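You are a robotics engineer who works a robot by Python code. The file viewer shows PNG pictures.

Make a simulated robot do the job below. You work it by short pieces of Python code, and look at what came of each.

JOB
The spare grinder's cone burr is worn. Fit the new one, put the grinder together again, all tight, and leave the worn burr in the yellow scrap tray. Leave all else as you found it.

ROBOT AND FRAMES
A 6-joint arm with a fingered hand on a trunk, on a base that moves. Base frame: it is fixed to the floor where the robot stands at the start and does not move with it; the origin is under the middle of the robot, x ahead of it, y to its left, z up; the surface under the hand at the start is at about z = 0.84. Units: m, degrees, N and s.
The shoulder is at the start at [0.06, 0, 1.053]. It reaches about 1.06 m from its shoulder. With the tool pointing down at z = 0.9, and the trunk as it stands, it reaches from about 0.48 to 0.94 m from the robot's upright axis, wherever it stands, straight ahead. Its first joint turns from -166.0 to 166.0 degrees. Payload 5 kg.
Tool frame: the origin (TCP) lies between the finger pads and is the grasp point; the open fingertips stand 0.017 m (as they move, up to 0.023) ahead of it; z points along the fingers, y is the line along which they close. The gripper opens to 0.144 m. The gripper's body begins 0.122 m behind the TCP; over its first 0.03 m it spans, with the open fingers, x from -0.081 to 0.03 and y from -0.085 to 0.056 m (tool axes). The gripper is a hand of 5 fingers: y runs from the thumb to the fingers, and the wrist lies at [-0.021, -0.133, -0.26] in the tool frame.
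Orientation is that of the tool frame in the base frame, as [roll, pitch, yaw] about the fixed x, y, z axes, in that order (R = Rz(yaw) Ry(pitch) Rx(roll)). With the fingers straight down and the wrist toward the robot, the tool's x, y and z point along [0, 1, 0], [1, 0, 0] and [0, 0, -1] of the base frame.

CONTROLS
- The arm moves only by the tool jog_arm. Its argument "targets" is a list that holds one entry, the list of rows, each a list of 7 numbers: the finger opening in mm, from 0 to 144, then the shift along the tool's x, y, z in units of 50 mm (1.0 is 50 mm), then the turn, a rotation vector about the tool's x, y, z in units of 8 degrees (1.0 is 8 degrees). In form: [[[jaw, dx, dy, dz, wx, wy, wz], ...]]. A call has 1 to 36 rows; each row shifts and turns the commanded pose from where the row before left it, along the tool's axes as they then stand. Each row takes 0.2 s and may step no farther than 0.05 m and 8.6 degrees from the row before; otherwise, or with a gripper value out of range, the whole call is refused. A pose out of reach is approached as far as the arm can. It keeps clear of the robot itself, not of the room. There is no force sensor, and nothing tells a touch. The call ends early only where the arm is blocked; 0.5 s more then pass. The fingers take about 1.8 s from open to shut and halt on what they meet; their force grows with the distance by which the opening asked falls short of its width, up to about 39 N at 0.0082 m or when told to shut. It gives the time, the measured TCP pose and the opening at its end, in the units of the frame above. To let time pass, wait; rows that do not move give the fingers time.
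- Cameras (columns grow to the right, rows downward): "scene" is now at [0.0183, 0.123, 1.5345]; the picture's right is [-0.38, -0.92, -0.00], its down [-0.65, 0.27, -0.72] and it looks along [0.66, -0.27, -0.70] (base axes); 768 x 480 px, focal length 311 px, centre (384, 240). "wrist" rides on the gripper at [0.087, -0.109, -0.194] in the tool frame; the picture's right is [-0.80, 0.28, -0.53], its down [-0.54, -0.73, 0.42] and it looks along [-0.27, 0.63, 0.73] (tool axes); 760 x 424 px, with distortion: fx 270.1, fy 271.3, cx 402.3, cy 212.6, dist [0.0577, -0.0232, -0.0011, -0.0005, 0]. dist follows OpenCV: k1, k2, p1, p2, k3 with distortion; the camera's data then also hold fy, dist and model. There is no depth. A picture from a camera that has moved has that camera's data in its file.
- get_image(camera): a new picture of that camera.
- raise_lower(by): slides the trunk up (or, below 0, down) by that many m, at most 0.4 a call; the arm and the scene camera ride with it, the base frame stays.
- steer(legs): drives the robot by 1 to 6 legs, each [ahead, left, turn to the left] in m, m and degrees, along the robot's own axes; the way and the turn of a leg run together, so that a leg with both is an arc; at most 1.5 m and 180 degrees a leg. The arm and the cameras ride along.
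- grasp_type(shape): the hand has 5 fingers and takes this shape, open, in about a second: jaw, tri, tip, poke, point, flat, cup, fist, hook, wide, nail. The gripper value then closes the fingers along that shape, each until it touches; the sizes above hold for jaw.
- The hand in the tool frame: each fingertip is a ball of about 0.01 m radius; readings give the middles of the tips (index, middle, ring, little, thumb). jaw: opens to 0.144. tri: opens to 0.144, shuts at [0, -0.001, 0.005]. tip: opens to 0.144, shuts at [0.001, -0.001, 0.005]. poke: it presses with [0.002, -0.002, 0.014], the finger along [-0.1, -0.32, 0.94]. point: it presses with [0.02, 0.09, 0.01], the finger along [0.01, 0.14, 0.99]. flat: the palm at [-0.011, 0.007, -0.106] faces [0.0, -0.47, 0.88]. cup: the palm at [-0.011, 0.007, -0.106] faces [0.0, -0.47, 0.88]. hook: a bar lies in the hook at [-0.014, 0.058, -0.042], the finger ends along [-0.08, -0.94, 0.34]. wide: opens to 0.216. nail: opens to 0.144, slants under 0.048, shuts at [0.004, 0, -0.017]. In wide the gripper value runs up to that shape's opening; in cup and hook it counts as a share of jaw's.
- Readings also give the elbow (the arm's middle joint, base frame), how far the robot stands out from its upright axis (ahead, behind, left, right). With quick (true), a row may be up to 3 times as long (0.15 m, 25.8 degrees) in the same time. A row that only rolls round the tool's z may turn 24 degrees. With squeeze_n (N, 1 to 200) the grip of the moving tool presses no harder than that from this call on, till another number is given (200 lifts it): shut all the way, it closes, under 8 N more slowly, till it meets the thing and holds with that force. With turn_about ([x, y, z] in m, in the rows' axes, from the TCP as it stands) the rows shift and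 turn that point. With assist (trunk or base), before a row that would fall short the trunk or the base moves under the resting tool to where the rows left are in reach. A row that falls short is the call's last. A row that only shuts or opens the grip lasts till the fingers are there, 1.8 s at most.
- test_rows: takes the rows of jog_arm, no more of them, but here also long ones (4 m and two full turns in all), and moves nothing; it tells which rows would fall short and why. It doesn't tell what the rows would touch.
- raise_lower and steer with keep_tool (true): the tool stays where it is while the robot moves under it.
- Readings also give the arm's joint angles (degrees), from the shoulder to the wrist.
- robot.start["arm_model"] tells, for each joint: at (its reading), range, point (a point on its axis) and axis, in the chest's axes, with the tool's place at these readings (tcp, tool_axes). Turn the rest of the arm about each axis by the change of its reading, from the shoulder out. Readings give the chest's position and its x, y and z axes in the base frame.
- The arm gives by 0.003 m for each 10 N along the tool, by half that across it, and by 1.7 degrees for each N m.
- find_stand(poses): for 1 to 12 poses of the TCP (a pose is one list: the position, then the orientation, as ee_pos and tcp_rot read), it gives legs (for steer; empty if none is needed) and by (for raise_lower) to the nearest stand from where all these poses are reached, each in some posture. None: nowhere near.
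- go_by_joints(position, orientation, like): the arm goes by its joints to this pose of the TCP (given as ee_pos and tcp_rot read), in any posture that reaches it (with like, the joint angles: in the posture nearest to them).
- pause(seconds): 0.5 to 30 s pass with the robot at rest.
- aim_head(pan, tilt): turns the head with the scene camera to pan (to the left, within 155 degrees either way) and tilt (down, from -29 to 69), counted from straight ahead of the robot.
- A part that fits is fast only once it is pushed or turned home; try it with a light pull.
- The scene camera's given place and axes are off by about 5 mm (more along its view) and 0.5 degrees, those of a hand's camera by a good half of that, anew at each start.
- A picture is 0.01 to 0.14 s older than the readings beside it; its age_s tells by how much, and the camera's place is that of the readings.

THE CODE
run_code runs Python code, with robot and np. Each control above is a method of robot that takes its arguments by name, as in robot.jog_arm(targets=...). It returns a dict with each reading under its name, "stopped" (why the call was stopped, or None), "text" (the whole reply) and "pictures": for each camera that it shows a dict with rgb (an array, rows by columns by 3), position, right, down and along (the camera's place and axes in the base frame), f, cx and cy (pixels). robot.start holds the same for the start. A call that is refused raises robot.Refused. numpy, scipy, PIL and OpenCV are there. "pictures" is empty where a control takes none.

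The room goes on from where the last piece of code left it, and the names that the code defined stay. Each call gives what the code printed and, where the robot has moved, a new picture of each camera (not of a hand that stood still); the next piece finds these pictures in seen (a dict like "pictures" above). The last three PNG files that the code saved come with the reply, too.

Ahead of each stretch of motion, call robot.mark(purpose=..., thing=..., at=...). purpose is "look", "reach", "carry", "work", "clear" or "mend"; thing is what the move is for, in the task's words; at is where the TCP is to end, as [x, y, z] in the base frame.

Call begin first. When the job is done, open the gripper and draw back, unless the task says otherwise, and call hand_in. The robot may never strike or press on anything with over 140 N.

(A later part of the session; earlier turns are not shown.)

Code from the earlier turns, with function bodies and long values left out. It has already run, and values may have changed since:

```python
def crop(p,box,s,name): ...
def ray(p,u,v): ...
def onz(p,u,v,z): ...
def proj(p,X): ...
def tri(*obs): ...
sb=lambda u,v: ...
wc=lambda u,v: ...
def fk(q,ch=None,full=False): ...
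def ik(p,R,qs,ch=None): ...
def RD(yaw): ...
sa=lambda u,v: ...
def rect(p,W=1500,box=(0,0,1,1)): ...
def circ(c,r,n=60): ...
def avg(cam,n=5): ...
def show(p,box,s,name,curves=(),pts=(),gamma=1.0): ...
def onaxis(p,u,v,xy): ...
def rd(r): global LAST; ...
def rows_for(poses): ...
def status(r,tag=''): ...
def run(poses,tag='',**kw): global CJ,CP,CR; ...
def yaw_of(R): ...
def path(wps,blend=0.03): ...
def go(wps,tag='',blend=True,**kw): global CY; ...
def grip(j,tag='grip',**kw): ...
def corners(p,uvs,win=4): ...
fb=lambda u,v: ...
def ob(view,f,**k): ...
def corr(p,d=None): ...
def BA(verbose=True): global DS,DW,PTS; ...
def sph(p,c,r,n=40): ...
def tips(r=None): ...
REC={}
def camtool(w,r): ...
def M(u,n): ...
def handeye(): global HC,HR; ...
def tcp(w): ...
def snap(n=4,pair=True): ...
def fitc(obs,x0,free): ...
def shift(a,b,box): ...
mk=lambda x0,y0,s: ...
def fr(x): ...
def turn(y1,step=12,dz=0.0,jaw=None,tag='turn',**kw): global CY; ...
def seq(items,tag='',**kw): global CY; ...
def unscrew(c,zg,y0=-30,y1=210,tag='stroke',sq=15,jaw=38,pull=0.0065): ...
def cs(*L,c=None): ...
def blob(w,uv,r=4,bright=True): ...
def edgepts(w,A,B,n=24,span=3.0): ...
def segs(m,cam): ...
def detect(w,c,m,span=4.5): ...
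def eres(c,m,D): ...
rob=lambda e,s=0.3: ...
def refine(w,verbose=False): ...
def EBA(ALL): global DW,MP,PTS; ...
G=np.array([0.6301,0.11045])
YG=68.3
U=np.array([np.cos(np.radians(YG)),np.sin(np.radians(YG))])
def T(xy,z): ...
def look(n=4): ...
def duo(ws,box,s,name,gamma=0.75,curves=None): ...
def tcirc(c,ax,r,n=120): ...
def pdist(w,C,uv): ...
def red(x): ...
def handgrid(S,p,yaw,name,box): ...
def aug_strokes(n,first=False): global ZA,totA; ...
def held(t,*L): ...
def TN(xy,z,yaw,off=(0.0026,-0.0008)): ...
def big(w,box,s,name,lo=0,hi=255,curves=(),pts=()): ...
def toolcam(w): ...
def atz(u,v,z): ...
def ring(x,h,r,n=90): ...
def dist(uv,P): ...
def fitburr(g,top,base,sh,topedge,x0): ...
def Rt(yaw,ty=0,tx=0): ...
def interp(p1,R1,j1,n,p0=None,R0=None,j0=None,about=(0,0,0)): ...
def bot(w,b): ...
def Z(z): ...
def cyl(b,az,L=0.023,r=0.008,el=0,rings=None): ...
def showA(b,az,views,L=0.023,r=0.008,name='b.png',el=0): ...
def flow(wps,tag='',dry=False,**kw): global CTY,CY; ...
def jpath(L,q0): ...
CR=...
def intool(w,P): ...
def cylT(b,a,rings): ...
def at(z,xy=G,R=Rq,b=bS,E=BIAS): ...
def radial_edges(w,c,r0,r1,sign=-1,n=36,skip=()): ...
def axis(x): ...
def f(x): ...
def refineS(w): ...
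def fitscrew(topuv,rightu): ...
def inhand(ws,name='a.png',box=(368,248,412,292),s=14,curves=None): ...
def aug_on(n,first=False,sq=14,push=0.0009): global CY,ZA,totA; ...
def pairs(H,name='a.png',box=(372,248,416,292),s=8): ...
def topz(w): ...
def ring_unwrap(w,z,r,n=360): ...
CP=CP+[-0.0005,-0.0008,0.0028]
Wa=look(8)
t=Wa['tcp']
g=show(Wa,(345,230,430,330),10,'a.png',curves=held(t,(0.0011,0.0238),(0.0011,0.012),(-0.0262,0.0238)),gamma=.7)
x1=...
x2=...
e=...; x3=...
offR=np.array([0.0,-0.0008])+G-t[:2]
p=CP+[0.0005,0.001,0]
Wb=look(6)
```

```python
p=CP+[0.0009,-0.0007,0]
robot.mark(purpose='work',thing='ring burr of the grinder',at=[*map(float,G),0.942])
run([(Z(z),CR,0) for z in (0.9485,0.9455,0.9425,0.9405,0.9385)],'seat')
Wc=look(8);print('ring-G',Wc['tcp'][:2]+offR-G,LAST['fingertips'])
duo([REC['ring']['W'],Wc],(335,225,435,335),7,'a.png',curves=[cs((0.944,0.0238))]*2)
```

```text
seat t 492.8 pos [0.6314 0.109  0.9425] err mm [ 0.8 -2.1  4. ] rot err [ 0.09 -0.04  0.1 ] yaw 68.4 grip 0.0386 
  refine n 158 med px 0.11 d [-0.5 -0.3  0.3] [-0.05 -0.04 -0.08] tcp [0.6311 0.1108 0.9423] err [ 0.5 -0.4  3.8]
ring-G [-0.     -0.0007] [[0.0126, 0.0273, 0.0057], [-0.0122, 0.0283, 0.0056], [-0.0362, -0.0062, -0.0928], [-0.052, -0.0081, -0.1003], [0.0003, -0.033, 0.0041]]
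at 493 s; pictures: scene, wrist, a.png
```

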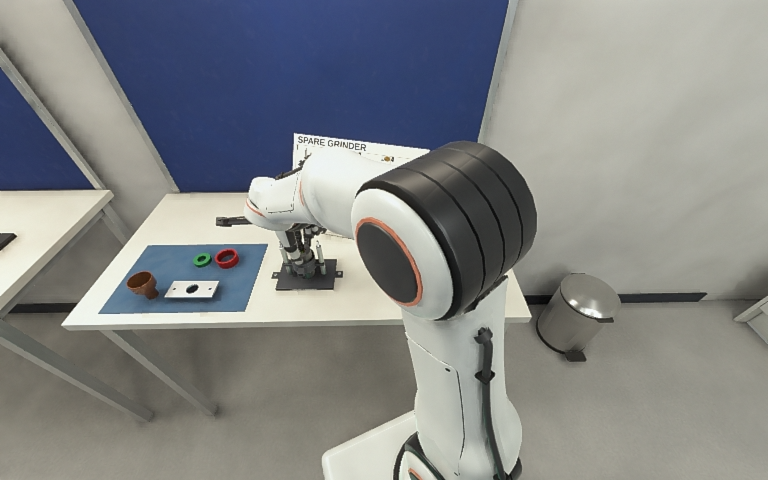

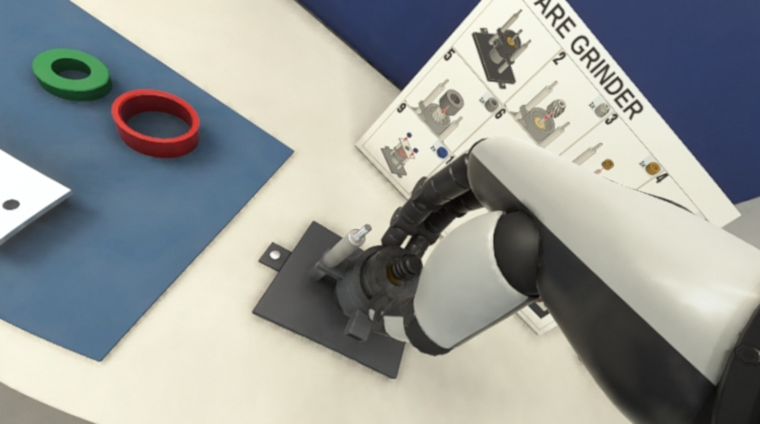

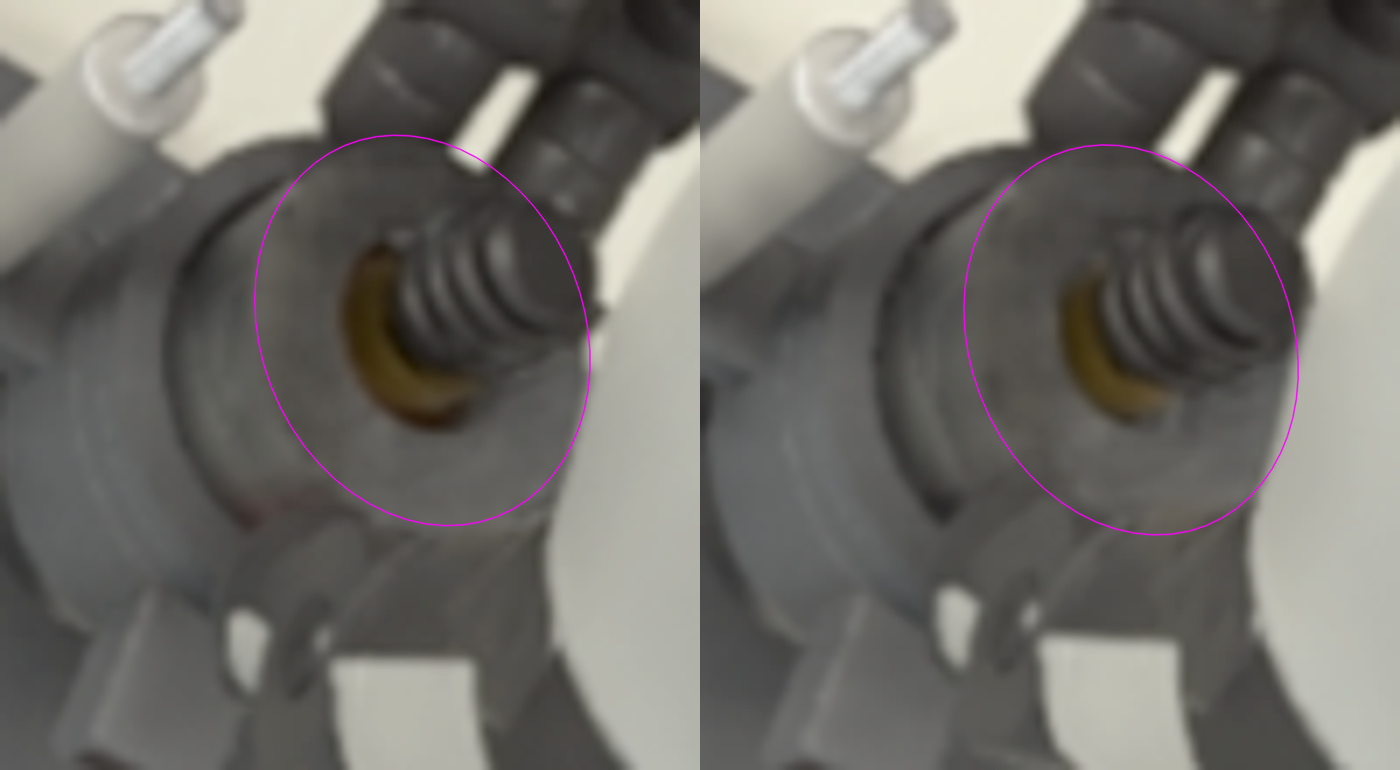

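```python
REC['ring']['Wback']=Wc
for k in ('red','green','plate'): print(k,{kk:(v if not isinstance(v,dict) else (v.get('tcp'),v.get('cy_'))) for kk,v in REC[k].items()})
robot.mark(purpose='clear',thing='ring burr of the grinder',at=[*map(float,G),1.01])
p=CP.copy();run([(Z(0.9412),CR,0),(Z(0.9412),CR,62)],'open')
RPt=REC['red']['Wrel']['tcp'][:2]
robot.mark(purpose='reach',thing='red sleeve of the grinder',at=[*map(float,RPt),0.861])
go([(Z(1.006),YG,64,0.022),(T(M(.12,.025),1.006),80,72,0.04),(T(RPt,0.91),95,76,0.035),(T(RPt,0.892),95,76,0.012)],'over red')
Wa=look(8)
g=show(Wa,(320,215,430,335),8,'a.png',curves=cs((0.866,0.030),(0.866,0.0256),c=RPt),gamma=.7)
```

```text
red {'cp': array([0.6296, 0.1107, 0.9414]), 'W': (array([0.6296, 0.1107, 0.9411]), np.float64(68.29999999999998)), 'Wopen': (array([0.6301, 0.1105, 0.9412]), np.float64(68.29999999999998)), 'Wup': (array([0.6309, 0.1101, 0.9722]), np.float64(68.3)), 'hb': 0.0202, 'place': array([0.7709, 0.3182, 0.8608]), 'pyaw': 95, 'Wplace': (array([0.7712, 0.318 , 0.8601]), np.float64(94.99999999999997)), 'Wrel': (array([0.7716, 0.318 , 0.86  ]), np.float64(94.99999999999997))}
green {'cp': array([0.6296, 0.1107, 0.9646]), 'W': (array([0.6304, 0.1105, 0.9653]), np.float64(68.3)), 'Wopen': (array([0.6304, 0.1105, 0.9655]), np.float64(68.3)), 'W0': (array([0.63  , 0.1109, 0.9608]), np.float64(68.29999999999998)), 'place': array([0.7986, 0.3878, 0.8619]), 'pyaw': 95, 'Wplace': (array([0.7994, 0.3877, 0.8634]), np.float64(94.99999999999997)), 'Wrel': (array([0.7991, 0.3881, 0.861 ]), np.float64(94.99999999999997))}
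plate {'cp': array([0.6303, 0.1102, 0.965 ]), 'W': (None, np.float64(68.14999999999999)), 'Wopen': (None, np.float64(68.14999999999999)), 'place': array([0.684 , 0.407 , 0.8645]), 'pyaw': 67, 'Wplace': (None, np.float64(67.0)), 'Wrel': (None, np.float64(67.0))}
open t 494.7 pos [0.6306 0.1114 0.9407] err mm [ 0.   0.3 -0.5] rot err [ 0.09 -0.04  0.1 ] yaw 68.4 grip 0.0624 
over red t 497.8 pos [0.7708 0.318  0.8918] err mm [ 0.1 -0.4  0.4] rot err [-0.09 -0.11 -0.3 ] yaw 94.7 grip 0.0743 
  refine n 60 med px 0.09 d [-0.7  0.4 -1.2] [ 0.02 -0.04 -0.05] tcp [0.7699 0.3179 0.8913] err [-0.8 -0.4 -0.1]
at 498 s; pictures: scene, wrist, a.png
```

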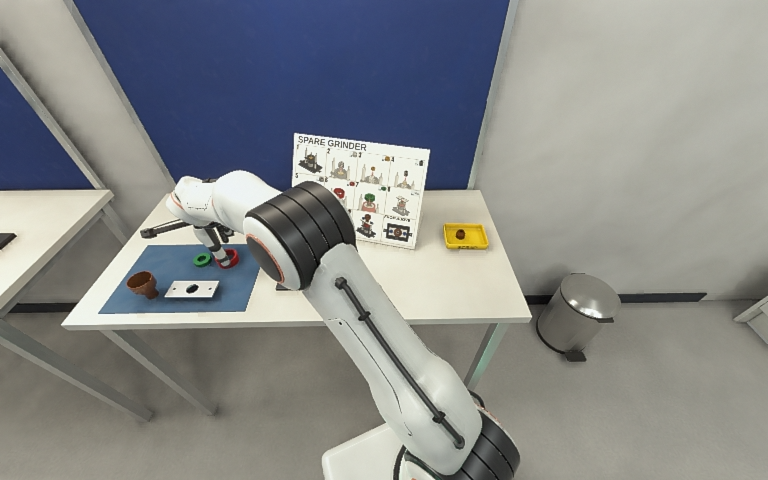

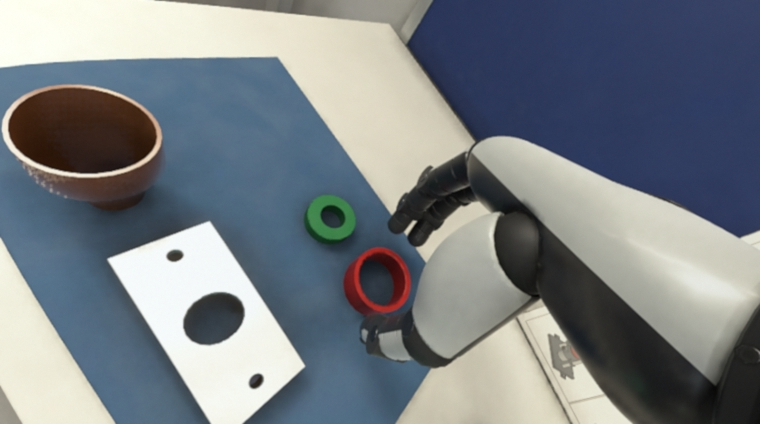

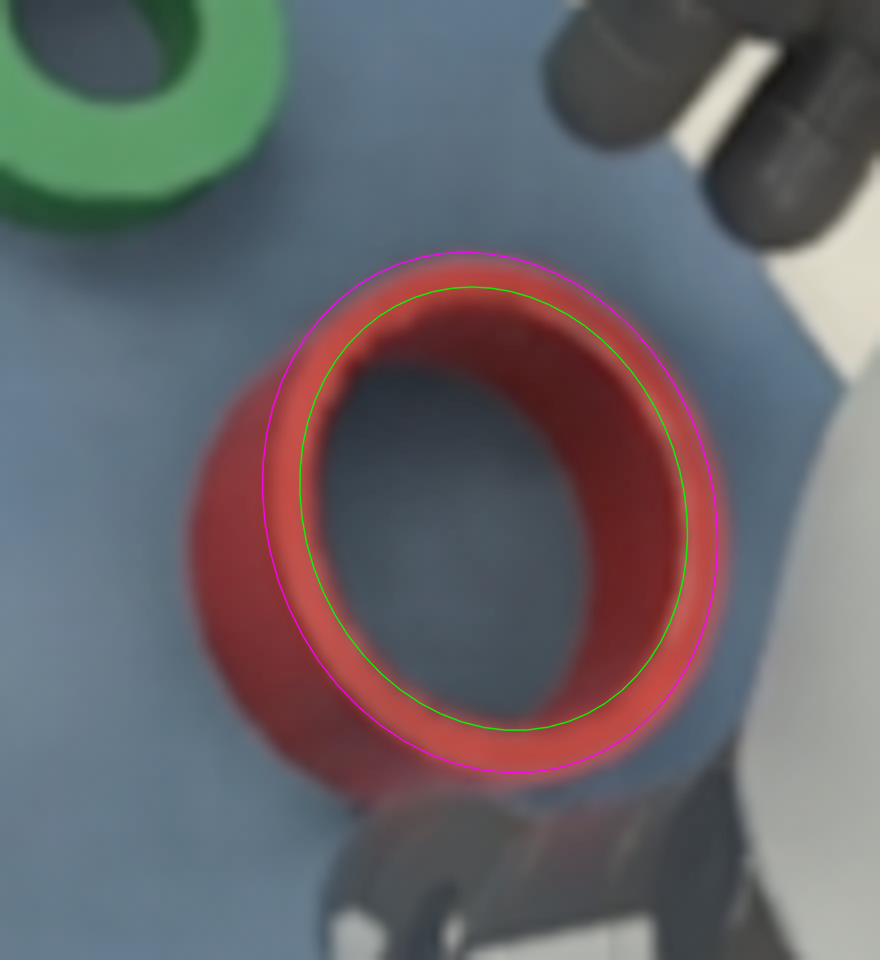

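```python
p=np.r_[RPt+[0.0003,0.0003],0.8614]-np.array([0.0,-0.0004,0.0])
go([(p,95,73,0.011)],'at red');Wo=look(4)
grip(0,'grip',squeeze_n=10);Wg=look(6);print(LAST['fingertips'])
if 0.044<LAST['grip_width']<0.058:
    robot.mark(purpose='carry',thing='red sleeve of the grinder',at=[*map(float,G),0.942])
    go([(CP+[0,0,0.025],95,0,0.01),(T(M(.14,.035),1.013),84,0,0.035),(T(G,1.013),YG,0,0.03),(T(G+0.001*U,0.972),YG,0,0.011)],'over G')
Wa=look(10);t=Wa['tcp'];print(LAST['fingertips'])
g=show(Wa,(340,222,435,335),9,'a.png',curves=held(t,(0.0045,0.030),(0.0045,0.0245),(-0.0205,0.030))+cs((0.944,0.0238)),gamma=.7)
duo([REC['red']['Wup'],Wa],(340,222,435,335),7,'b.png')
```

```text
at red t 498.8 pos [0.7728 0.3174 0.8622] err mm [ 0.9 -1.3  0.8] rot err [-0.09 -0.11 -0.3 ] yaw 94.7 grip 0.0736 
  refine n 55 med px 0.08 d [-0.5  0.3  0. ] [-0.03  0.01  0.01] tcp [0.7716 0.3181 0.8611] err [-0.3 -0.5 -0.3]
grip t 500.5 pos [0.7728 0.3175 0.8624] err mm [ 0.9 -1.2  1. ] rot err [-0.08 -0.21 -0.3 ] yaw 94.7 grip 0.0508 
  refine n 56 med px 0.08 d [-0.5  0.3  0. ] [-0.01  0.02  0.01] tcp [0.7716 0.3183 0.8614] err [-0.3 -0.4  0. ]
[[0.0122, 0.0338, 0.0049], [-0.0116, 0.035, 0.0054], [-0.0346, -0.0096, -0.0861], [-0.051, -0.0102, -0.094], [0.0001, -0.0381, 0.0045]]
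over G t 504.2 pos [0.6306 0.1119 0.9706] err mm [ 1.   0.1 -0.8] rot err [-0.22  0.52 -0.  ] yaw 68.3 grip 0.0507 
  refine n 155 med px 0.08 d [-0.1  0.4 -0.2] [-0.02  0.   -0.1 ] tcp [0.6295 0.1119 0.9717] err [-0.   0.1  0.3]
[[0.0122, 0.0338, 0.0049], [-0.0116, 0.035, 0.0054], [-0.0355, -0.0056, -0.0931], [-0.0532, -0.0078, -0.0998], [0.0001, -0.0381, 0.0045]]
at 504 s; pictures: scene, wrist, a.png, b.png
```

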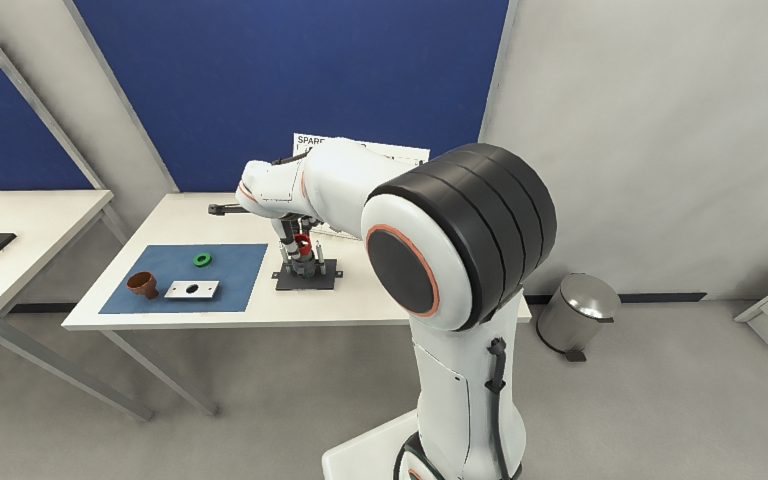

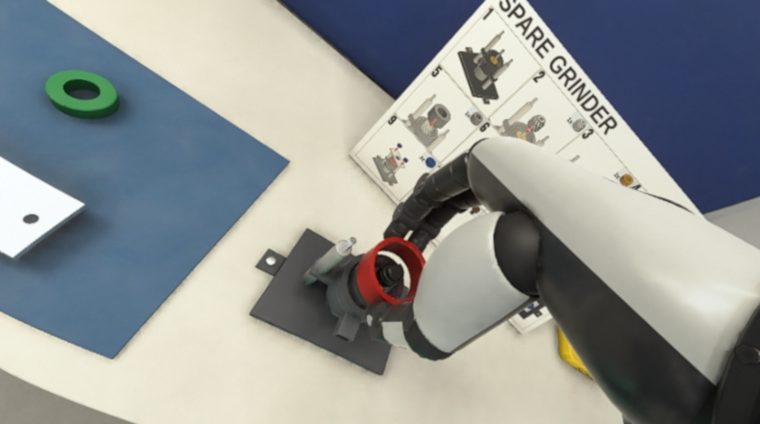

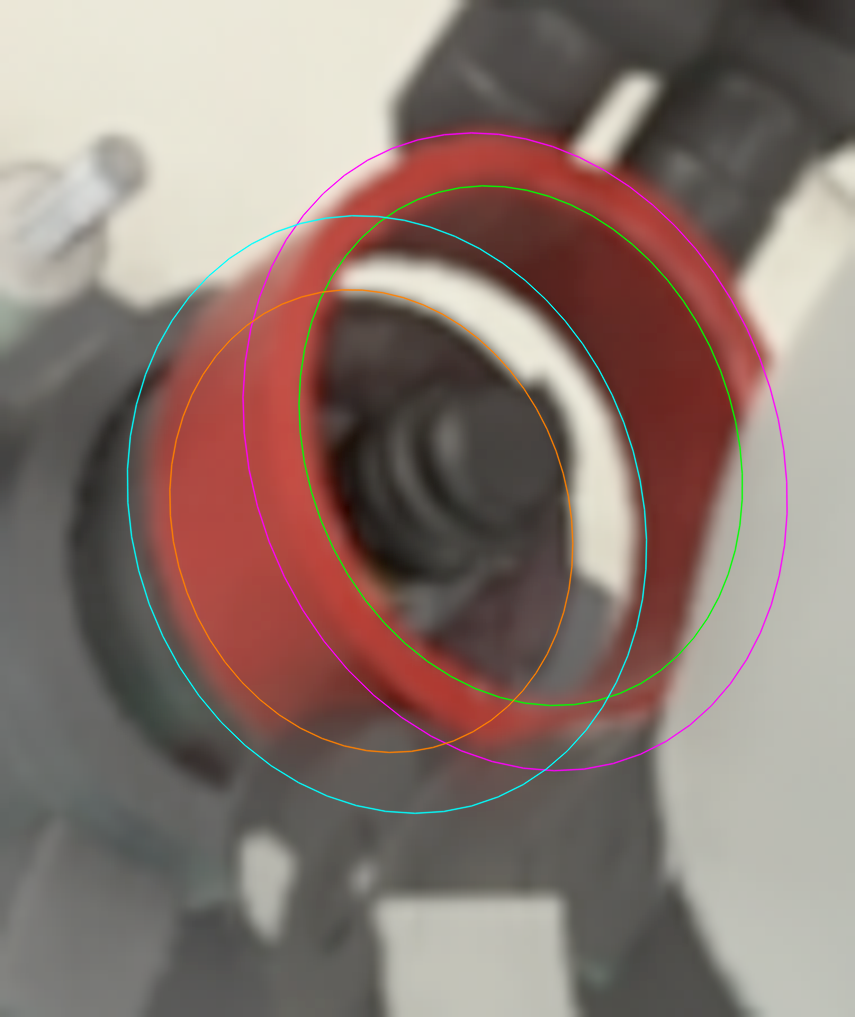

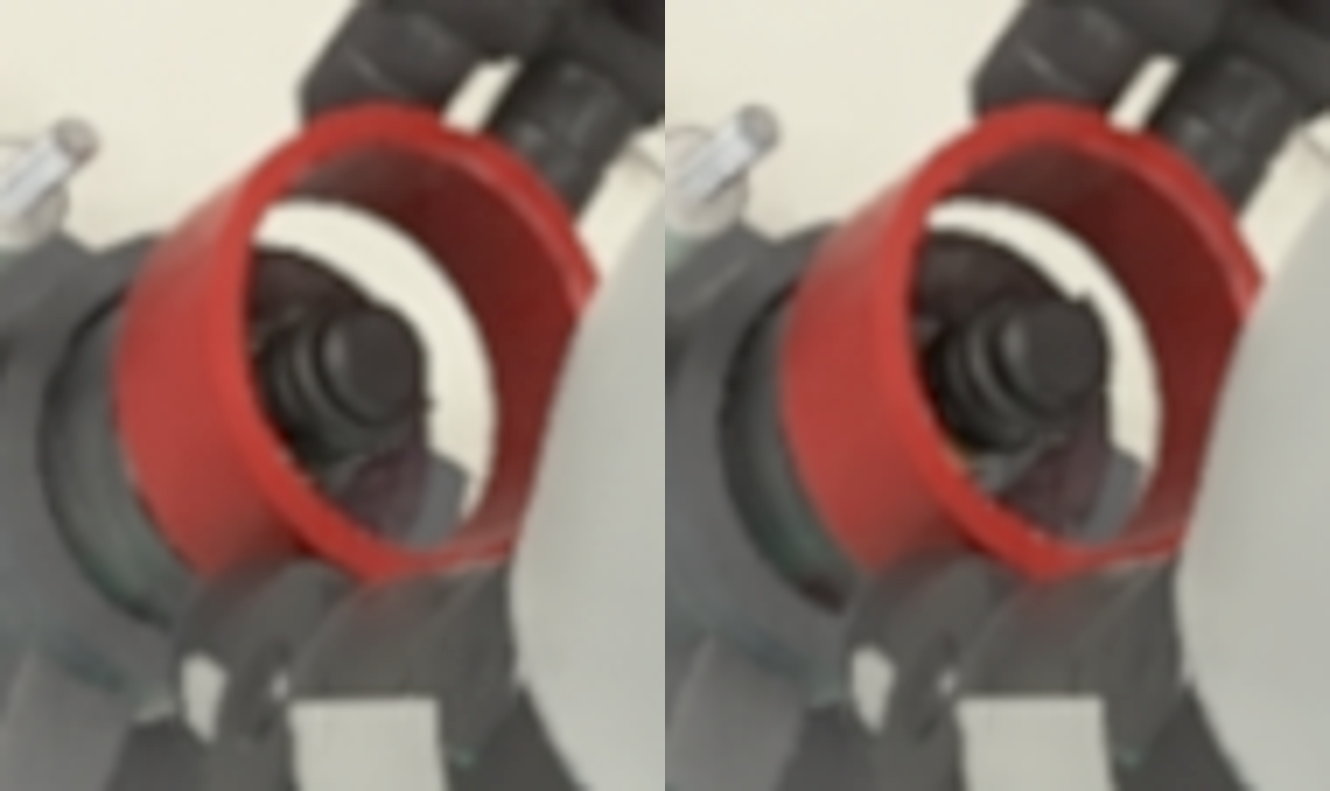

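```python
zb=t[2]-0.0200
xi,e=fitc([(Wa,[g(*q) for q in [(345,258),(400,253),(470,273),(540,320),(595,395),(630,480),(637,550),(622,625),(590,675)]])],[*G,zb,0.025],[0,1,3]);print('bot inner',xi-np.r_[G,0,0],e)
xo,e=fitc([(Wa,[g(*q) for q in [(147,480),(160,395),(195,320),(245,265),(155,560),(195,655),(255,730)]])],[*G,zb,0.030],[0,1]);print('bot outer',xo-np.r_[G,0,0],e)
xt,e=fitc([(Wa,[g(*q) for q in [(315,400),(325,315),(365,235),(440,185),(500,178),(600,205),(690,290),(737,390),(335,500),(385,595),(450,660),(530,703),(600,707)]])],[*G,zb+.025,0.025],[0,1,3]);print('top inner',xt-np.r_[G,0,0],e)
xr,e=fitc([(Wa,[g(*q) for q in [(340,298),(400,303),(460,330),(515,383),(567,520),(560,600),(535,680)]])],[*G,0.944,0.0236],[0,1]);print('ring top',xr-np.r_[G,0,0],e)
for k in ('W','Wup'): print(REC['red'][k]['tcp'][:2]-G)
print(t[:2]-G)
```

```text
bot inner [-0.0003 -0.001   0.9517  0.0257] [ 0.12  0.15 -0.16 -0.17 -0.37  0.25  0.44  0.25 -0.51]
bot outer [-0.0005 -0.0006  0.9517  0.03  ] [ 0.18  0.02 -0.13 -0.18  0.28 -0.06 -0.31]
top inner [-0.      0.0002  0.9767  0.0247] [-0.28 -0.02  0.41  0.4   0.15  0.2  -0.28 -0.66 -0.56 -0.45 -0.18  0.54
  0.73]
ring top [-0.0005  0.0002  0.944   0.0236] [-0.24  0.01  0.22  0.21 -0.12 -0.51  0.41]
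[-0.0005  0.0003]
[ 0.0008 -0.0003]
[-0.0006  0.0014]
at 504 s; pictures: none, as the robot has not moved
```

```python
offS=np.array([-0.0004,-0.0008])+G-t[:2]
p=CP+[0.0,0.001,0]
run([(Z(z),CR,0) for z in (0.968,0.965,0.962,0.959)],'enter')
Wb=look(6);print('sleeve-G',Wb['tcp'][:2]+offS-G,LAST['fingertips'])
duo([Wa,Wb],(340,222,435,335),7,'b.png')
```

```text
enter t 506.0 pos [0.63   0.1115 0.9592] err mm [ 0.4 -1.3  0.2] rot err [-0.22  0.52 -0.  ] yaw 68.3 grip 0.0507 
  refine n 150 med px 0.08 d [-0.5  0.1  0.3] [-0.09  0.05 -0.07] tcp [0.6307 0.1136 0.96  ] err [1.2 0.8 1. ]
sleeve-G [0.0008 0.0009] [[0.0122, 0.0338, 0.0049], [-0.0116, 0.035, 0.0054], [-0.0355, -0.0056, -0.0931], [-0.0532, -0.0078, -0.0998], [0.0001, -0.0381, 0.0045]]
at 506 s; pictures: scene, wrist, b.png
```

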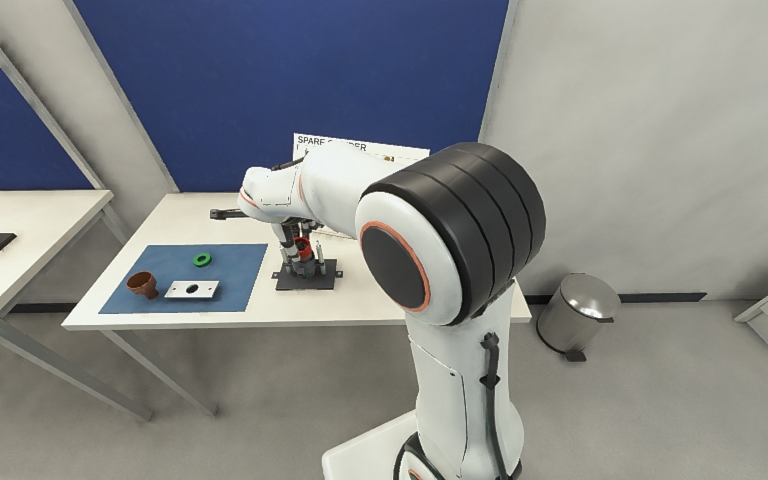

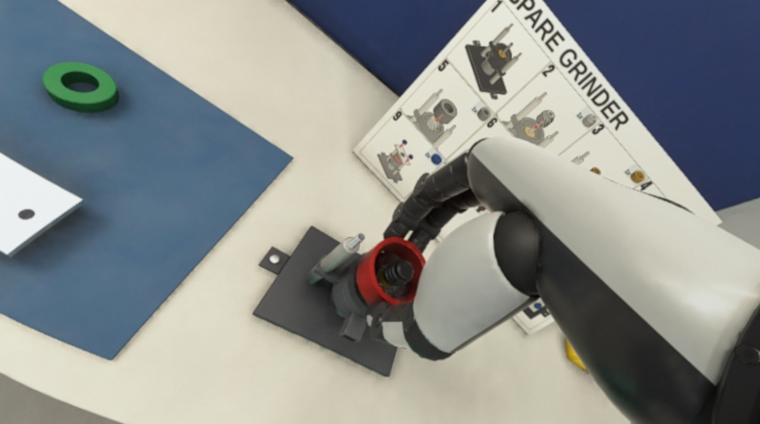

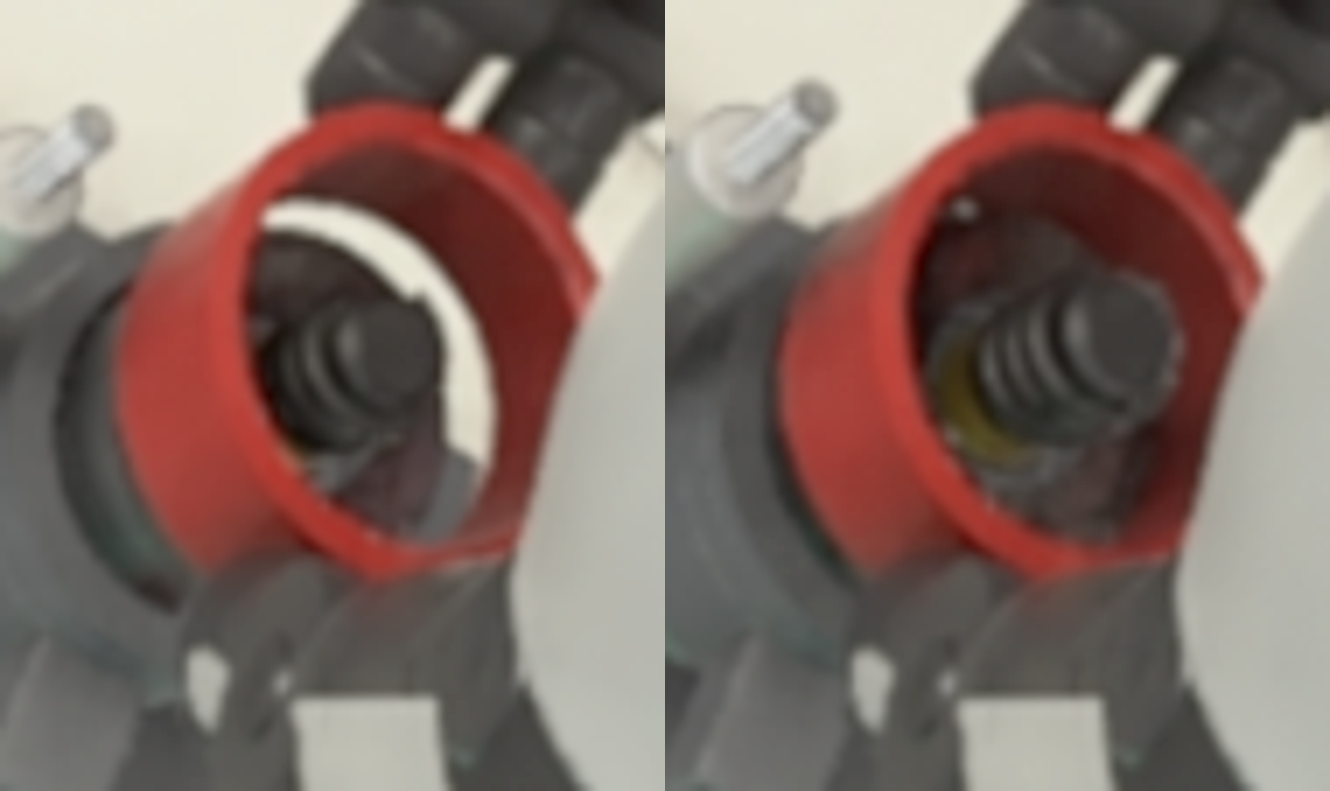

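```python
p=CP+[-0.0006,-0.0008,0]
robot.mark(purpose='work',thing='red sleeve of the grinder',at=[*map(float,G),0.941])
run([(Z(z),CR,0) for z in (0.953,0.947,0.943,0.9405,0.938)],'seat')
Wc=look(8);print('sleeve-G',Wc['tcp'][:2]+offS-G,LAST['fingertips'])
duo([REC['red']['W'],Wc],(335,215,435,335),7,'a.png',curves=[cs((0.946,0.030),(0.921,0.030))]*2)
```

```text
seat t 507.7 pos [0.6291 0.1118 0.9403] err mm [ 0.1 -0.2  2.3] rot err [-0.09  0.04  0.  ] yaw 68.3 grip 0.0505 
  refine n 147 med px 0.08 d [-0.6 -0.1 -0. ] [-0.03  0.01 -0.09] tcp [0.6307 0.1133 0.9414] err [1.7 1.3 3.4]
sleeve-G [0.0007 0.0006] [[0.0134, 0.0324, 0.0048], [-0.0121, 0.0344, 0.0062], [-0.0355, -0.0056, -0.0931], [-0.0532, -0.0078, -0.0998], [0.0001, -0.0381, 0.0045]]
at 508 s; pictures: scene, wrist, a.png
```

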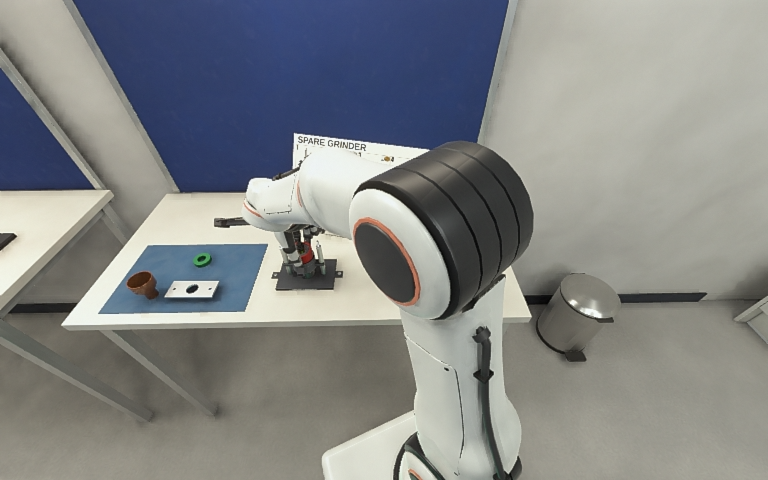

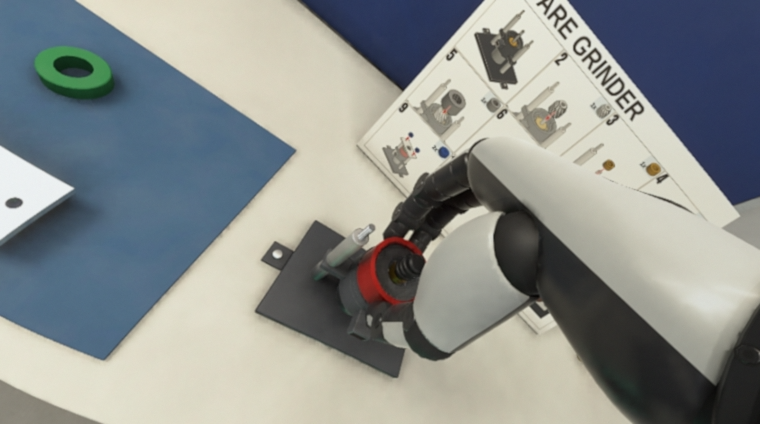

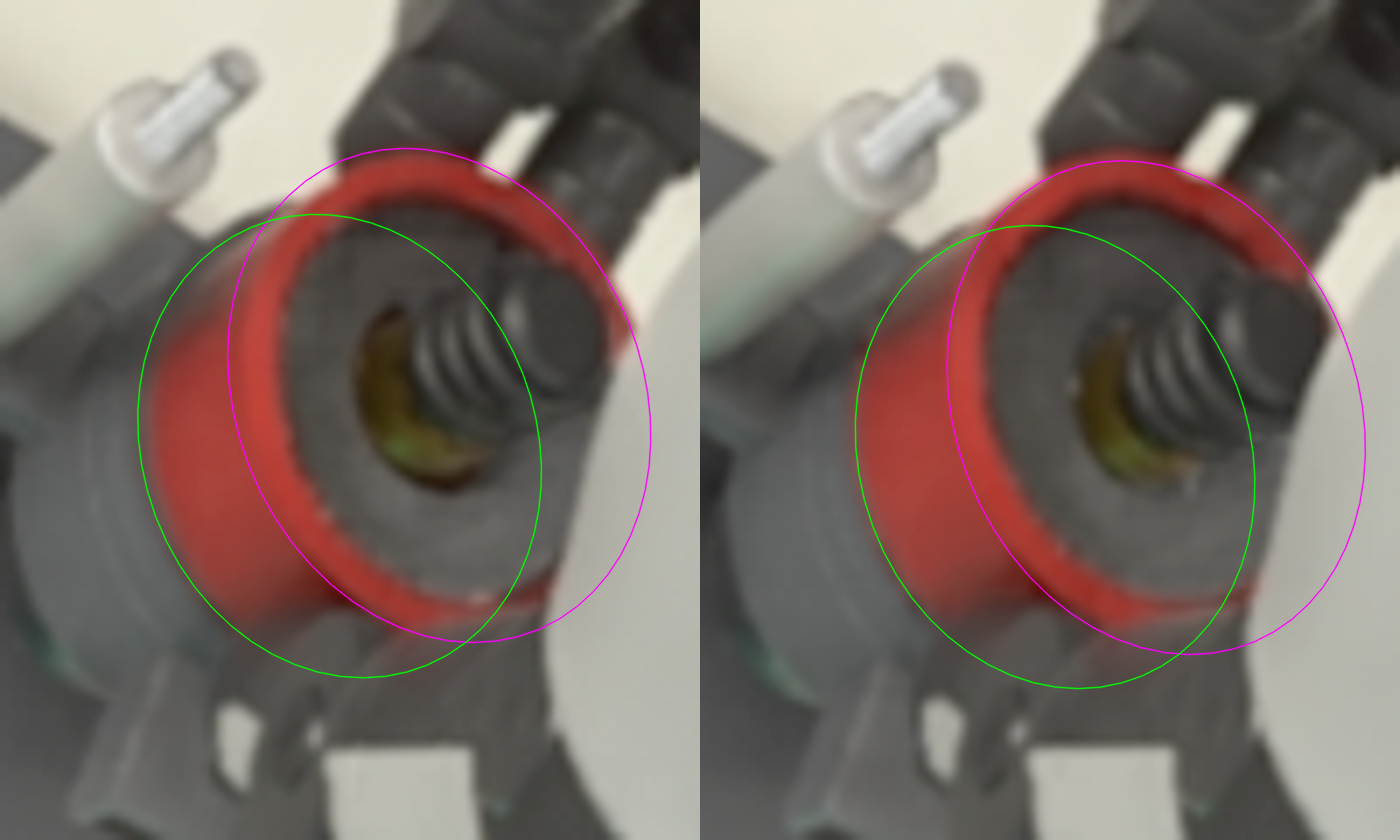

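```python
REC['red']['Wback']=Wc
robot.mark(purpose='clear',thing='red sleeve of the grinder',at=[*map(float,G),1.0])
p=CP+[-0.0007,-0.0007,0];run([(Z(0.9405),CR,0),(Z(0.9405),CR,74)],'open')
GPt=REC['green']['Wrel']['tcp'][:2]
robot.mark(purpose='reach',thing='green ring of the grinder',at=[*map(float,GPt),0.863])
go([(Z(1.006),YG,74,0.022),(T(M(.12,.02),1.006),78,70,0.04),(T(GPt,0.905),95,64,0.038),(T(GPt,0.885),95,64,0.012)],'over green')
Wa=look(8)
g=show(Wa,(325,220,425,330),8,'a.png',curves=cs((0.856,0.0238),(0.856,0.012),c=GPt),gamma=.7)
```

```text
open t 509.3 pos [0.6288 0.1112 0.94  ] err mm [ 0.5 -0.1 -0.5] rot err [-0.2  0.3 -0. ] yaw 68.3 grip 0.0731 
over green t 512.6 pos [0.7985 0.3869 0.8845] err mm [ 0.3 -1.6  0.1] rot err [-0.11  0.09 -0.3 ] yaw 94.7 grip 0.0641 
  refine n 57 med px 0.07 d [-0.2  0.8  0.1] [ 0.1  -0.03  0.  ] tcp [0.7989 0.3882 0.8838] err [ 0.7 -0.3 -0.6]
at 513 s; pictures: scene, wrist, a.png
```

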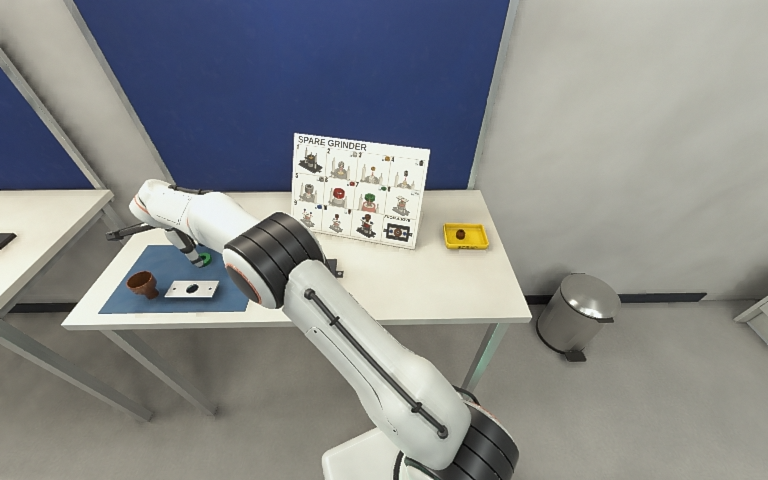

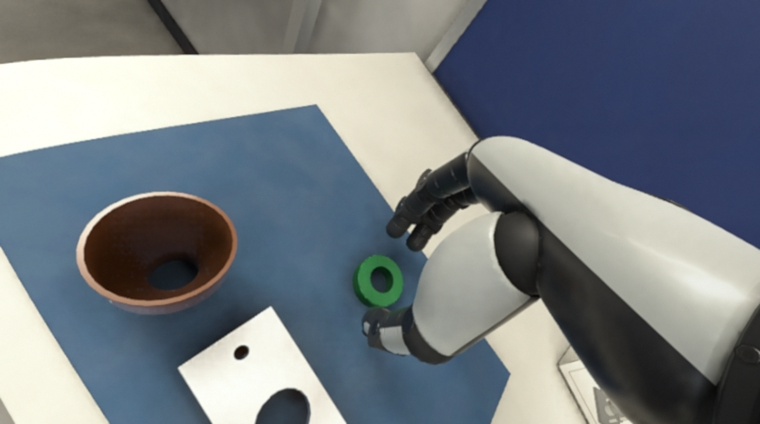

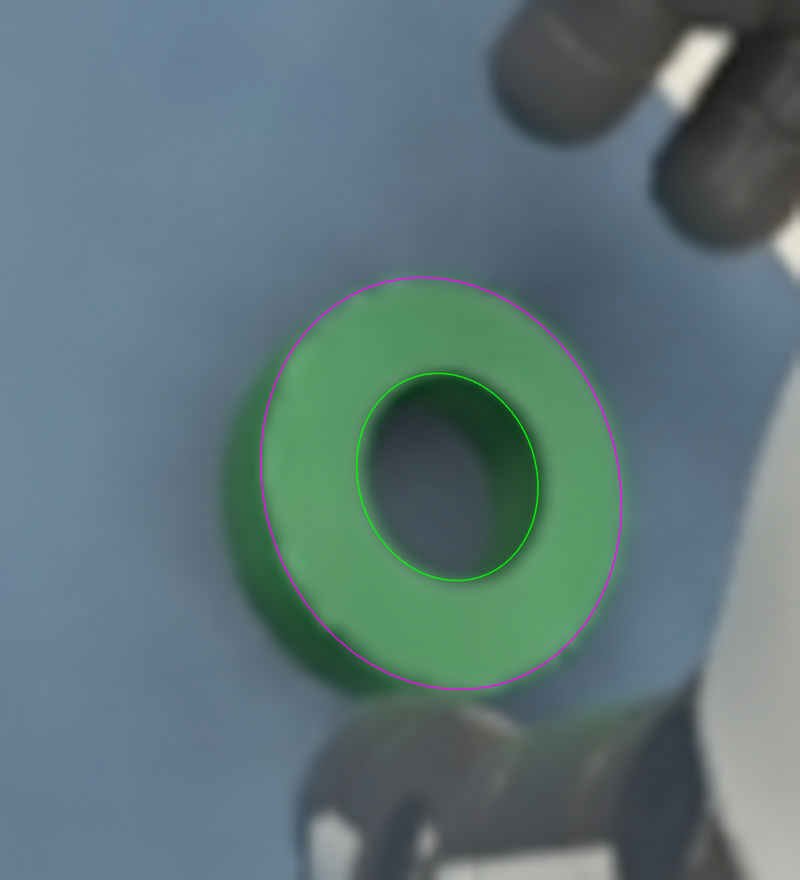

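```python
p=np.r_[GPt,0.8629]-np.array([0.0007,-0.0003,-0.0004])
go([(p,95,60,0.009)],'at green');Wo=look(4)
run([(p,CR,0)],'grip',squeeze_n=9);Wg=look(6);print(LAST['fingertips'])
robot.mark(purpose='carry',thing='green ring of the grinder',at=[*map(float,G),0.965])
go([(CP+[0,0,0.018],95,0,0.006)],'lift',blend=False);Wu=look(6);print(LAST['fingertips'])
duo([REC['green']['Wplace'],Wg,Wu],(345,230,430,330),6,'a.png')
```

```text
at green t 513.7 pos [0.8007 0.3869 0.8633] err mm [ 2.3 -1.5  0. ] rot err [-0.01  0.1  -0.3 ] yaw 94.7 grip 0.0605 
  refine n 54 med px 0.04 d [-0.5  0.5  0.2] [ 0.04 -0.07  0.08] tcp [0.7999 0.3877 0.8631] err [ 1.5 -0.7 -0.2]
grip t 515.4 pos [0.8006 0.3869 0.8637] err mm [ 2.2 -1.5  0.4] rot err [-0.   0.  -0.3] yaw 94.7 grip 0.0385 
  refine n 54 med px 0.07 d [-0.5  0.6  0.2] [ 0.03 -0.07  0.09] tcp [0.7997 0.3877 0.8634] err [ 1.3 -0.7  0.1]
[[0.0124, 0.0274, 0.0056], [-0.0116, 0.0294, 0.0052], [-0.0356, -0.0104, -0.0849], [-0.051, -0.0102, -0.0933], [-0.0001, -0.032, 0.0044]]
lift t 516.5 pos [0.8004 0.3874 0.8818] err mm [ 2.  -1.   0.5] rot err [-0.01  0.1  -0.3 ] yaw 94.7 grip 0.0372 
  refine n 58 med px 0.08 d [-0.2  0.2 -0.2] [ 0.12 -0.08  0.01] tcp [0.8002 0.3888 0.8806] err [ 1.8  0.5 -0.7]
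[[0.0124, 0.0274, 0.0056], [-0.0116, 0.0294, 0.0052], [-0.0351, -0.0077, -0.0931], [-0.0532, -0.0071, -0.0998], [-0.0001, -0.032, 0.0044]]
at 517 s; pictures: scene, wrist, a.png
```

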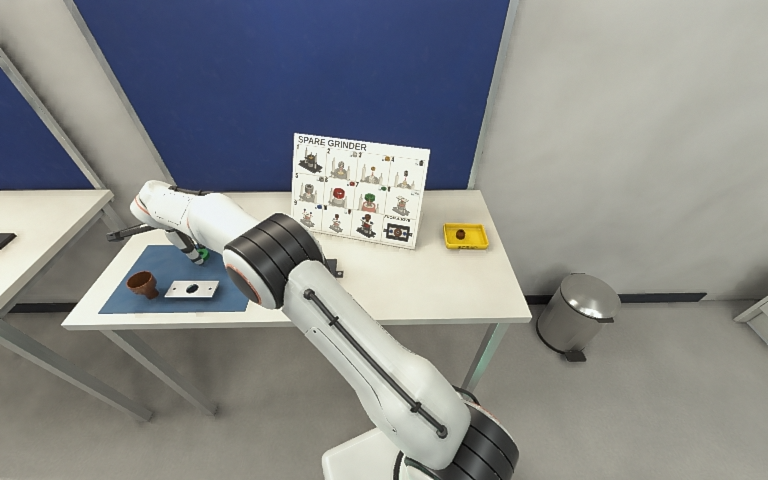

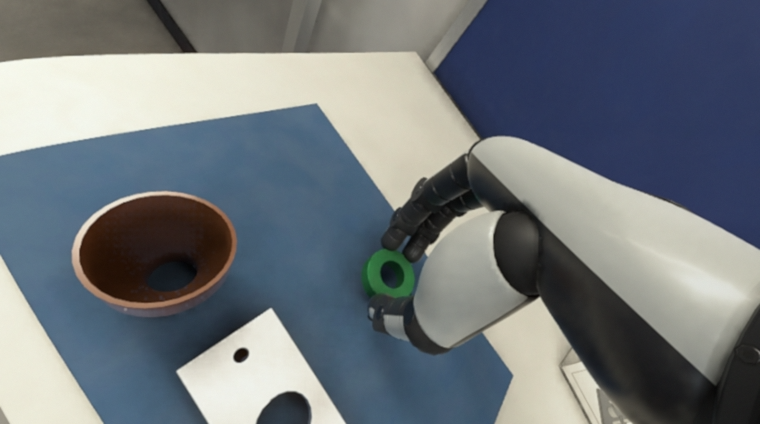

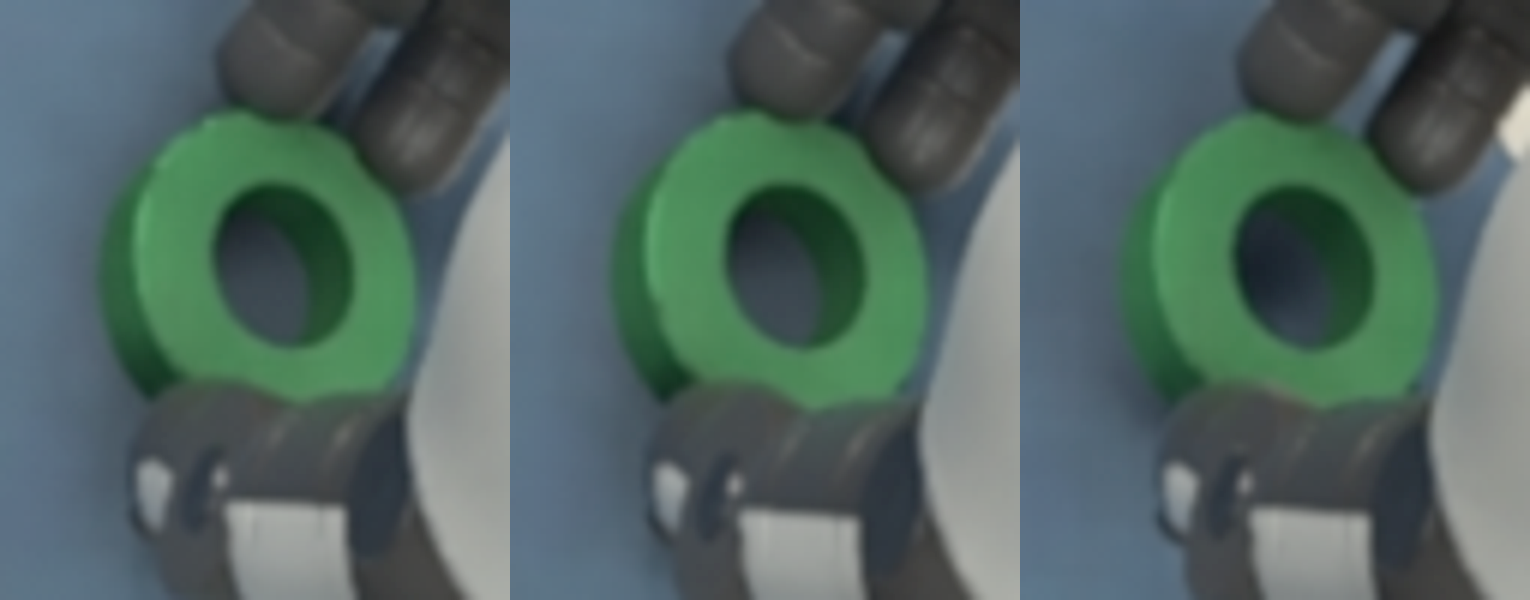

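```python
go([(T(M(.14,.03),1.012),80,0,0.037),(T(G,1.012),YG,0,0.03),(T(G+[0.0002,0.0003],0.997),YG,0,0.01)],'over G')
Wa=look(8);t=Wa['tcp'];print(LAST['fingertips'],t[:2]-G)
g=show(Wa,(340,230,430,330),9,'a.png',curves=held(t,(-0.0073,0.0238),(-0.0073,0.012),(-0.0213,0.0238))+cs((0.946,0.025),(0.946,0.030)),gamma=.7)
duo([REC['green']['W'],Wa],(340,230,430,330),7,'b.png')
```

```text
over G t 519.5 pos [0.6302 0.1115 0.9978] err mm [0.8 0.4 1.4] rot err [-0.3   0.33  0.1 ] yaw 68.4 grip 0.0371 
  refine n 158 med px 0.07 d [-0.7  0.3 -0.5] [-0.01 -0.04 -0.12] tcp [0.6313 0.1123 0.9979] err [1.9 1.2 1.5]
[[0.0124, 0.0274, 0.0056], [-0.0116, 0.0294, 0.0052], [-0.0351, -0.0077, -0.0931], [-0.0532, -0.0071, -0.0998], [-0.0001, -0.032, 0.0044]] [0.0012 0.0019]
at 520 s; pictures: scene, wrist, a.png, b.png
```

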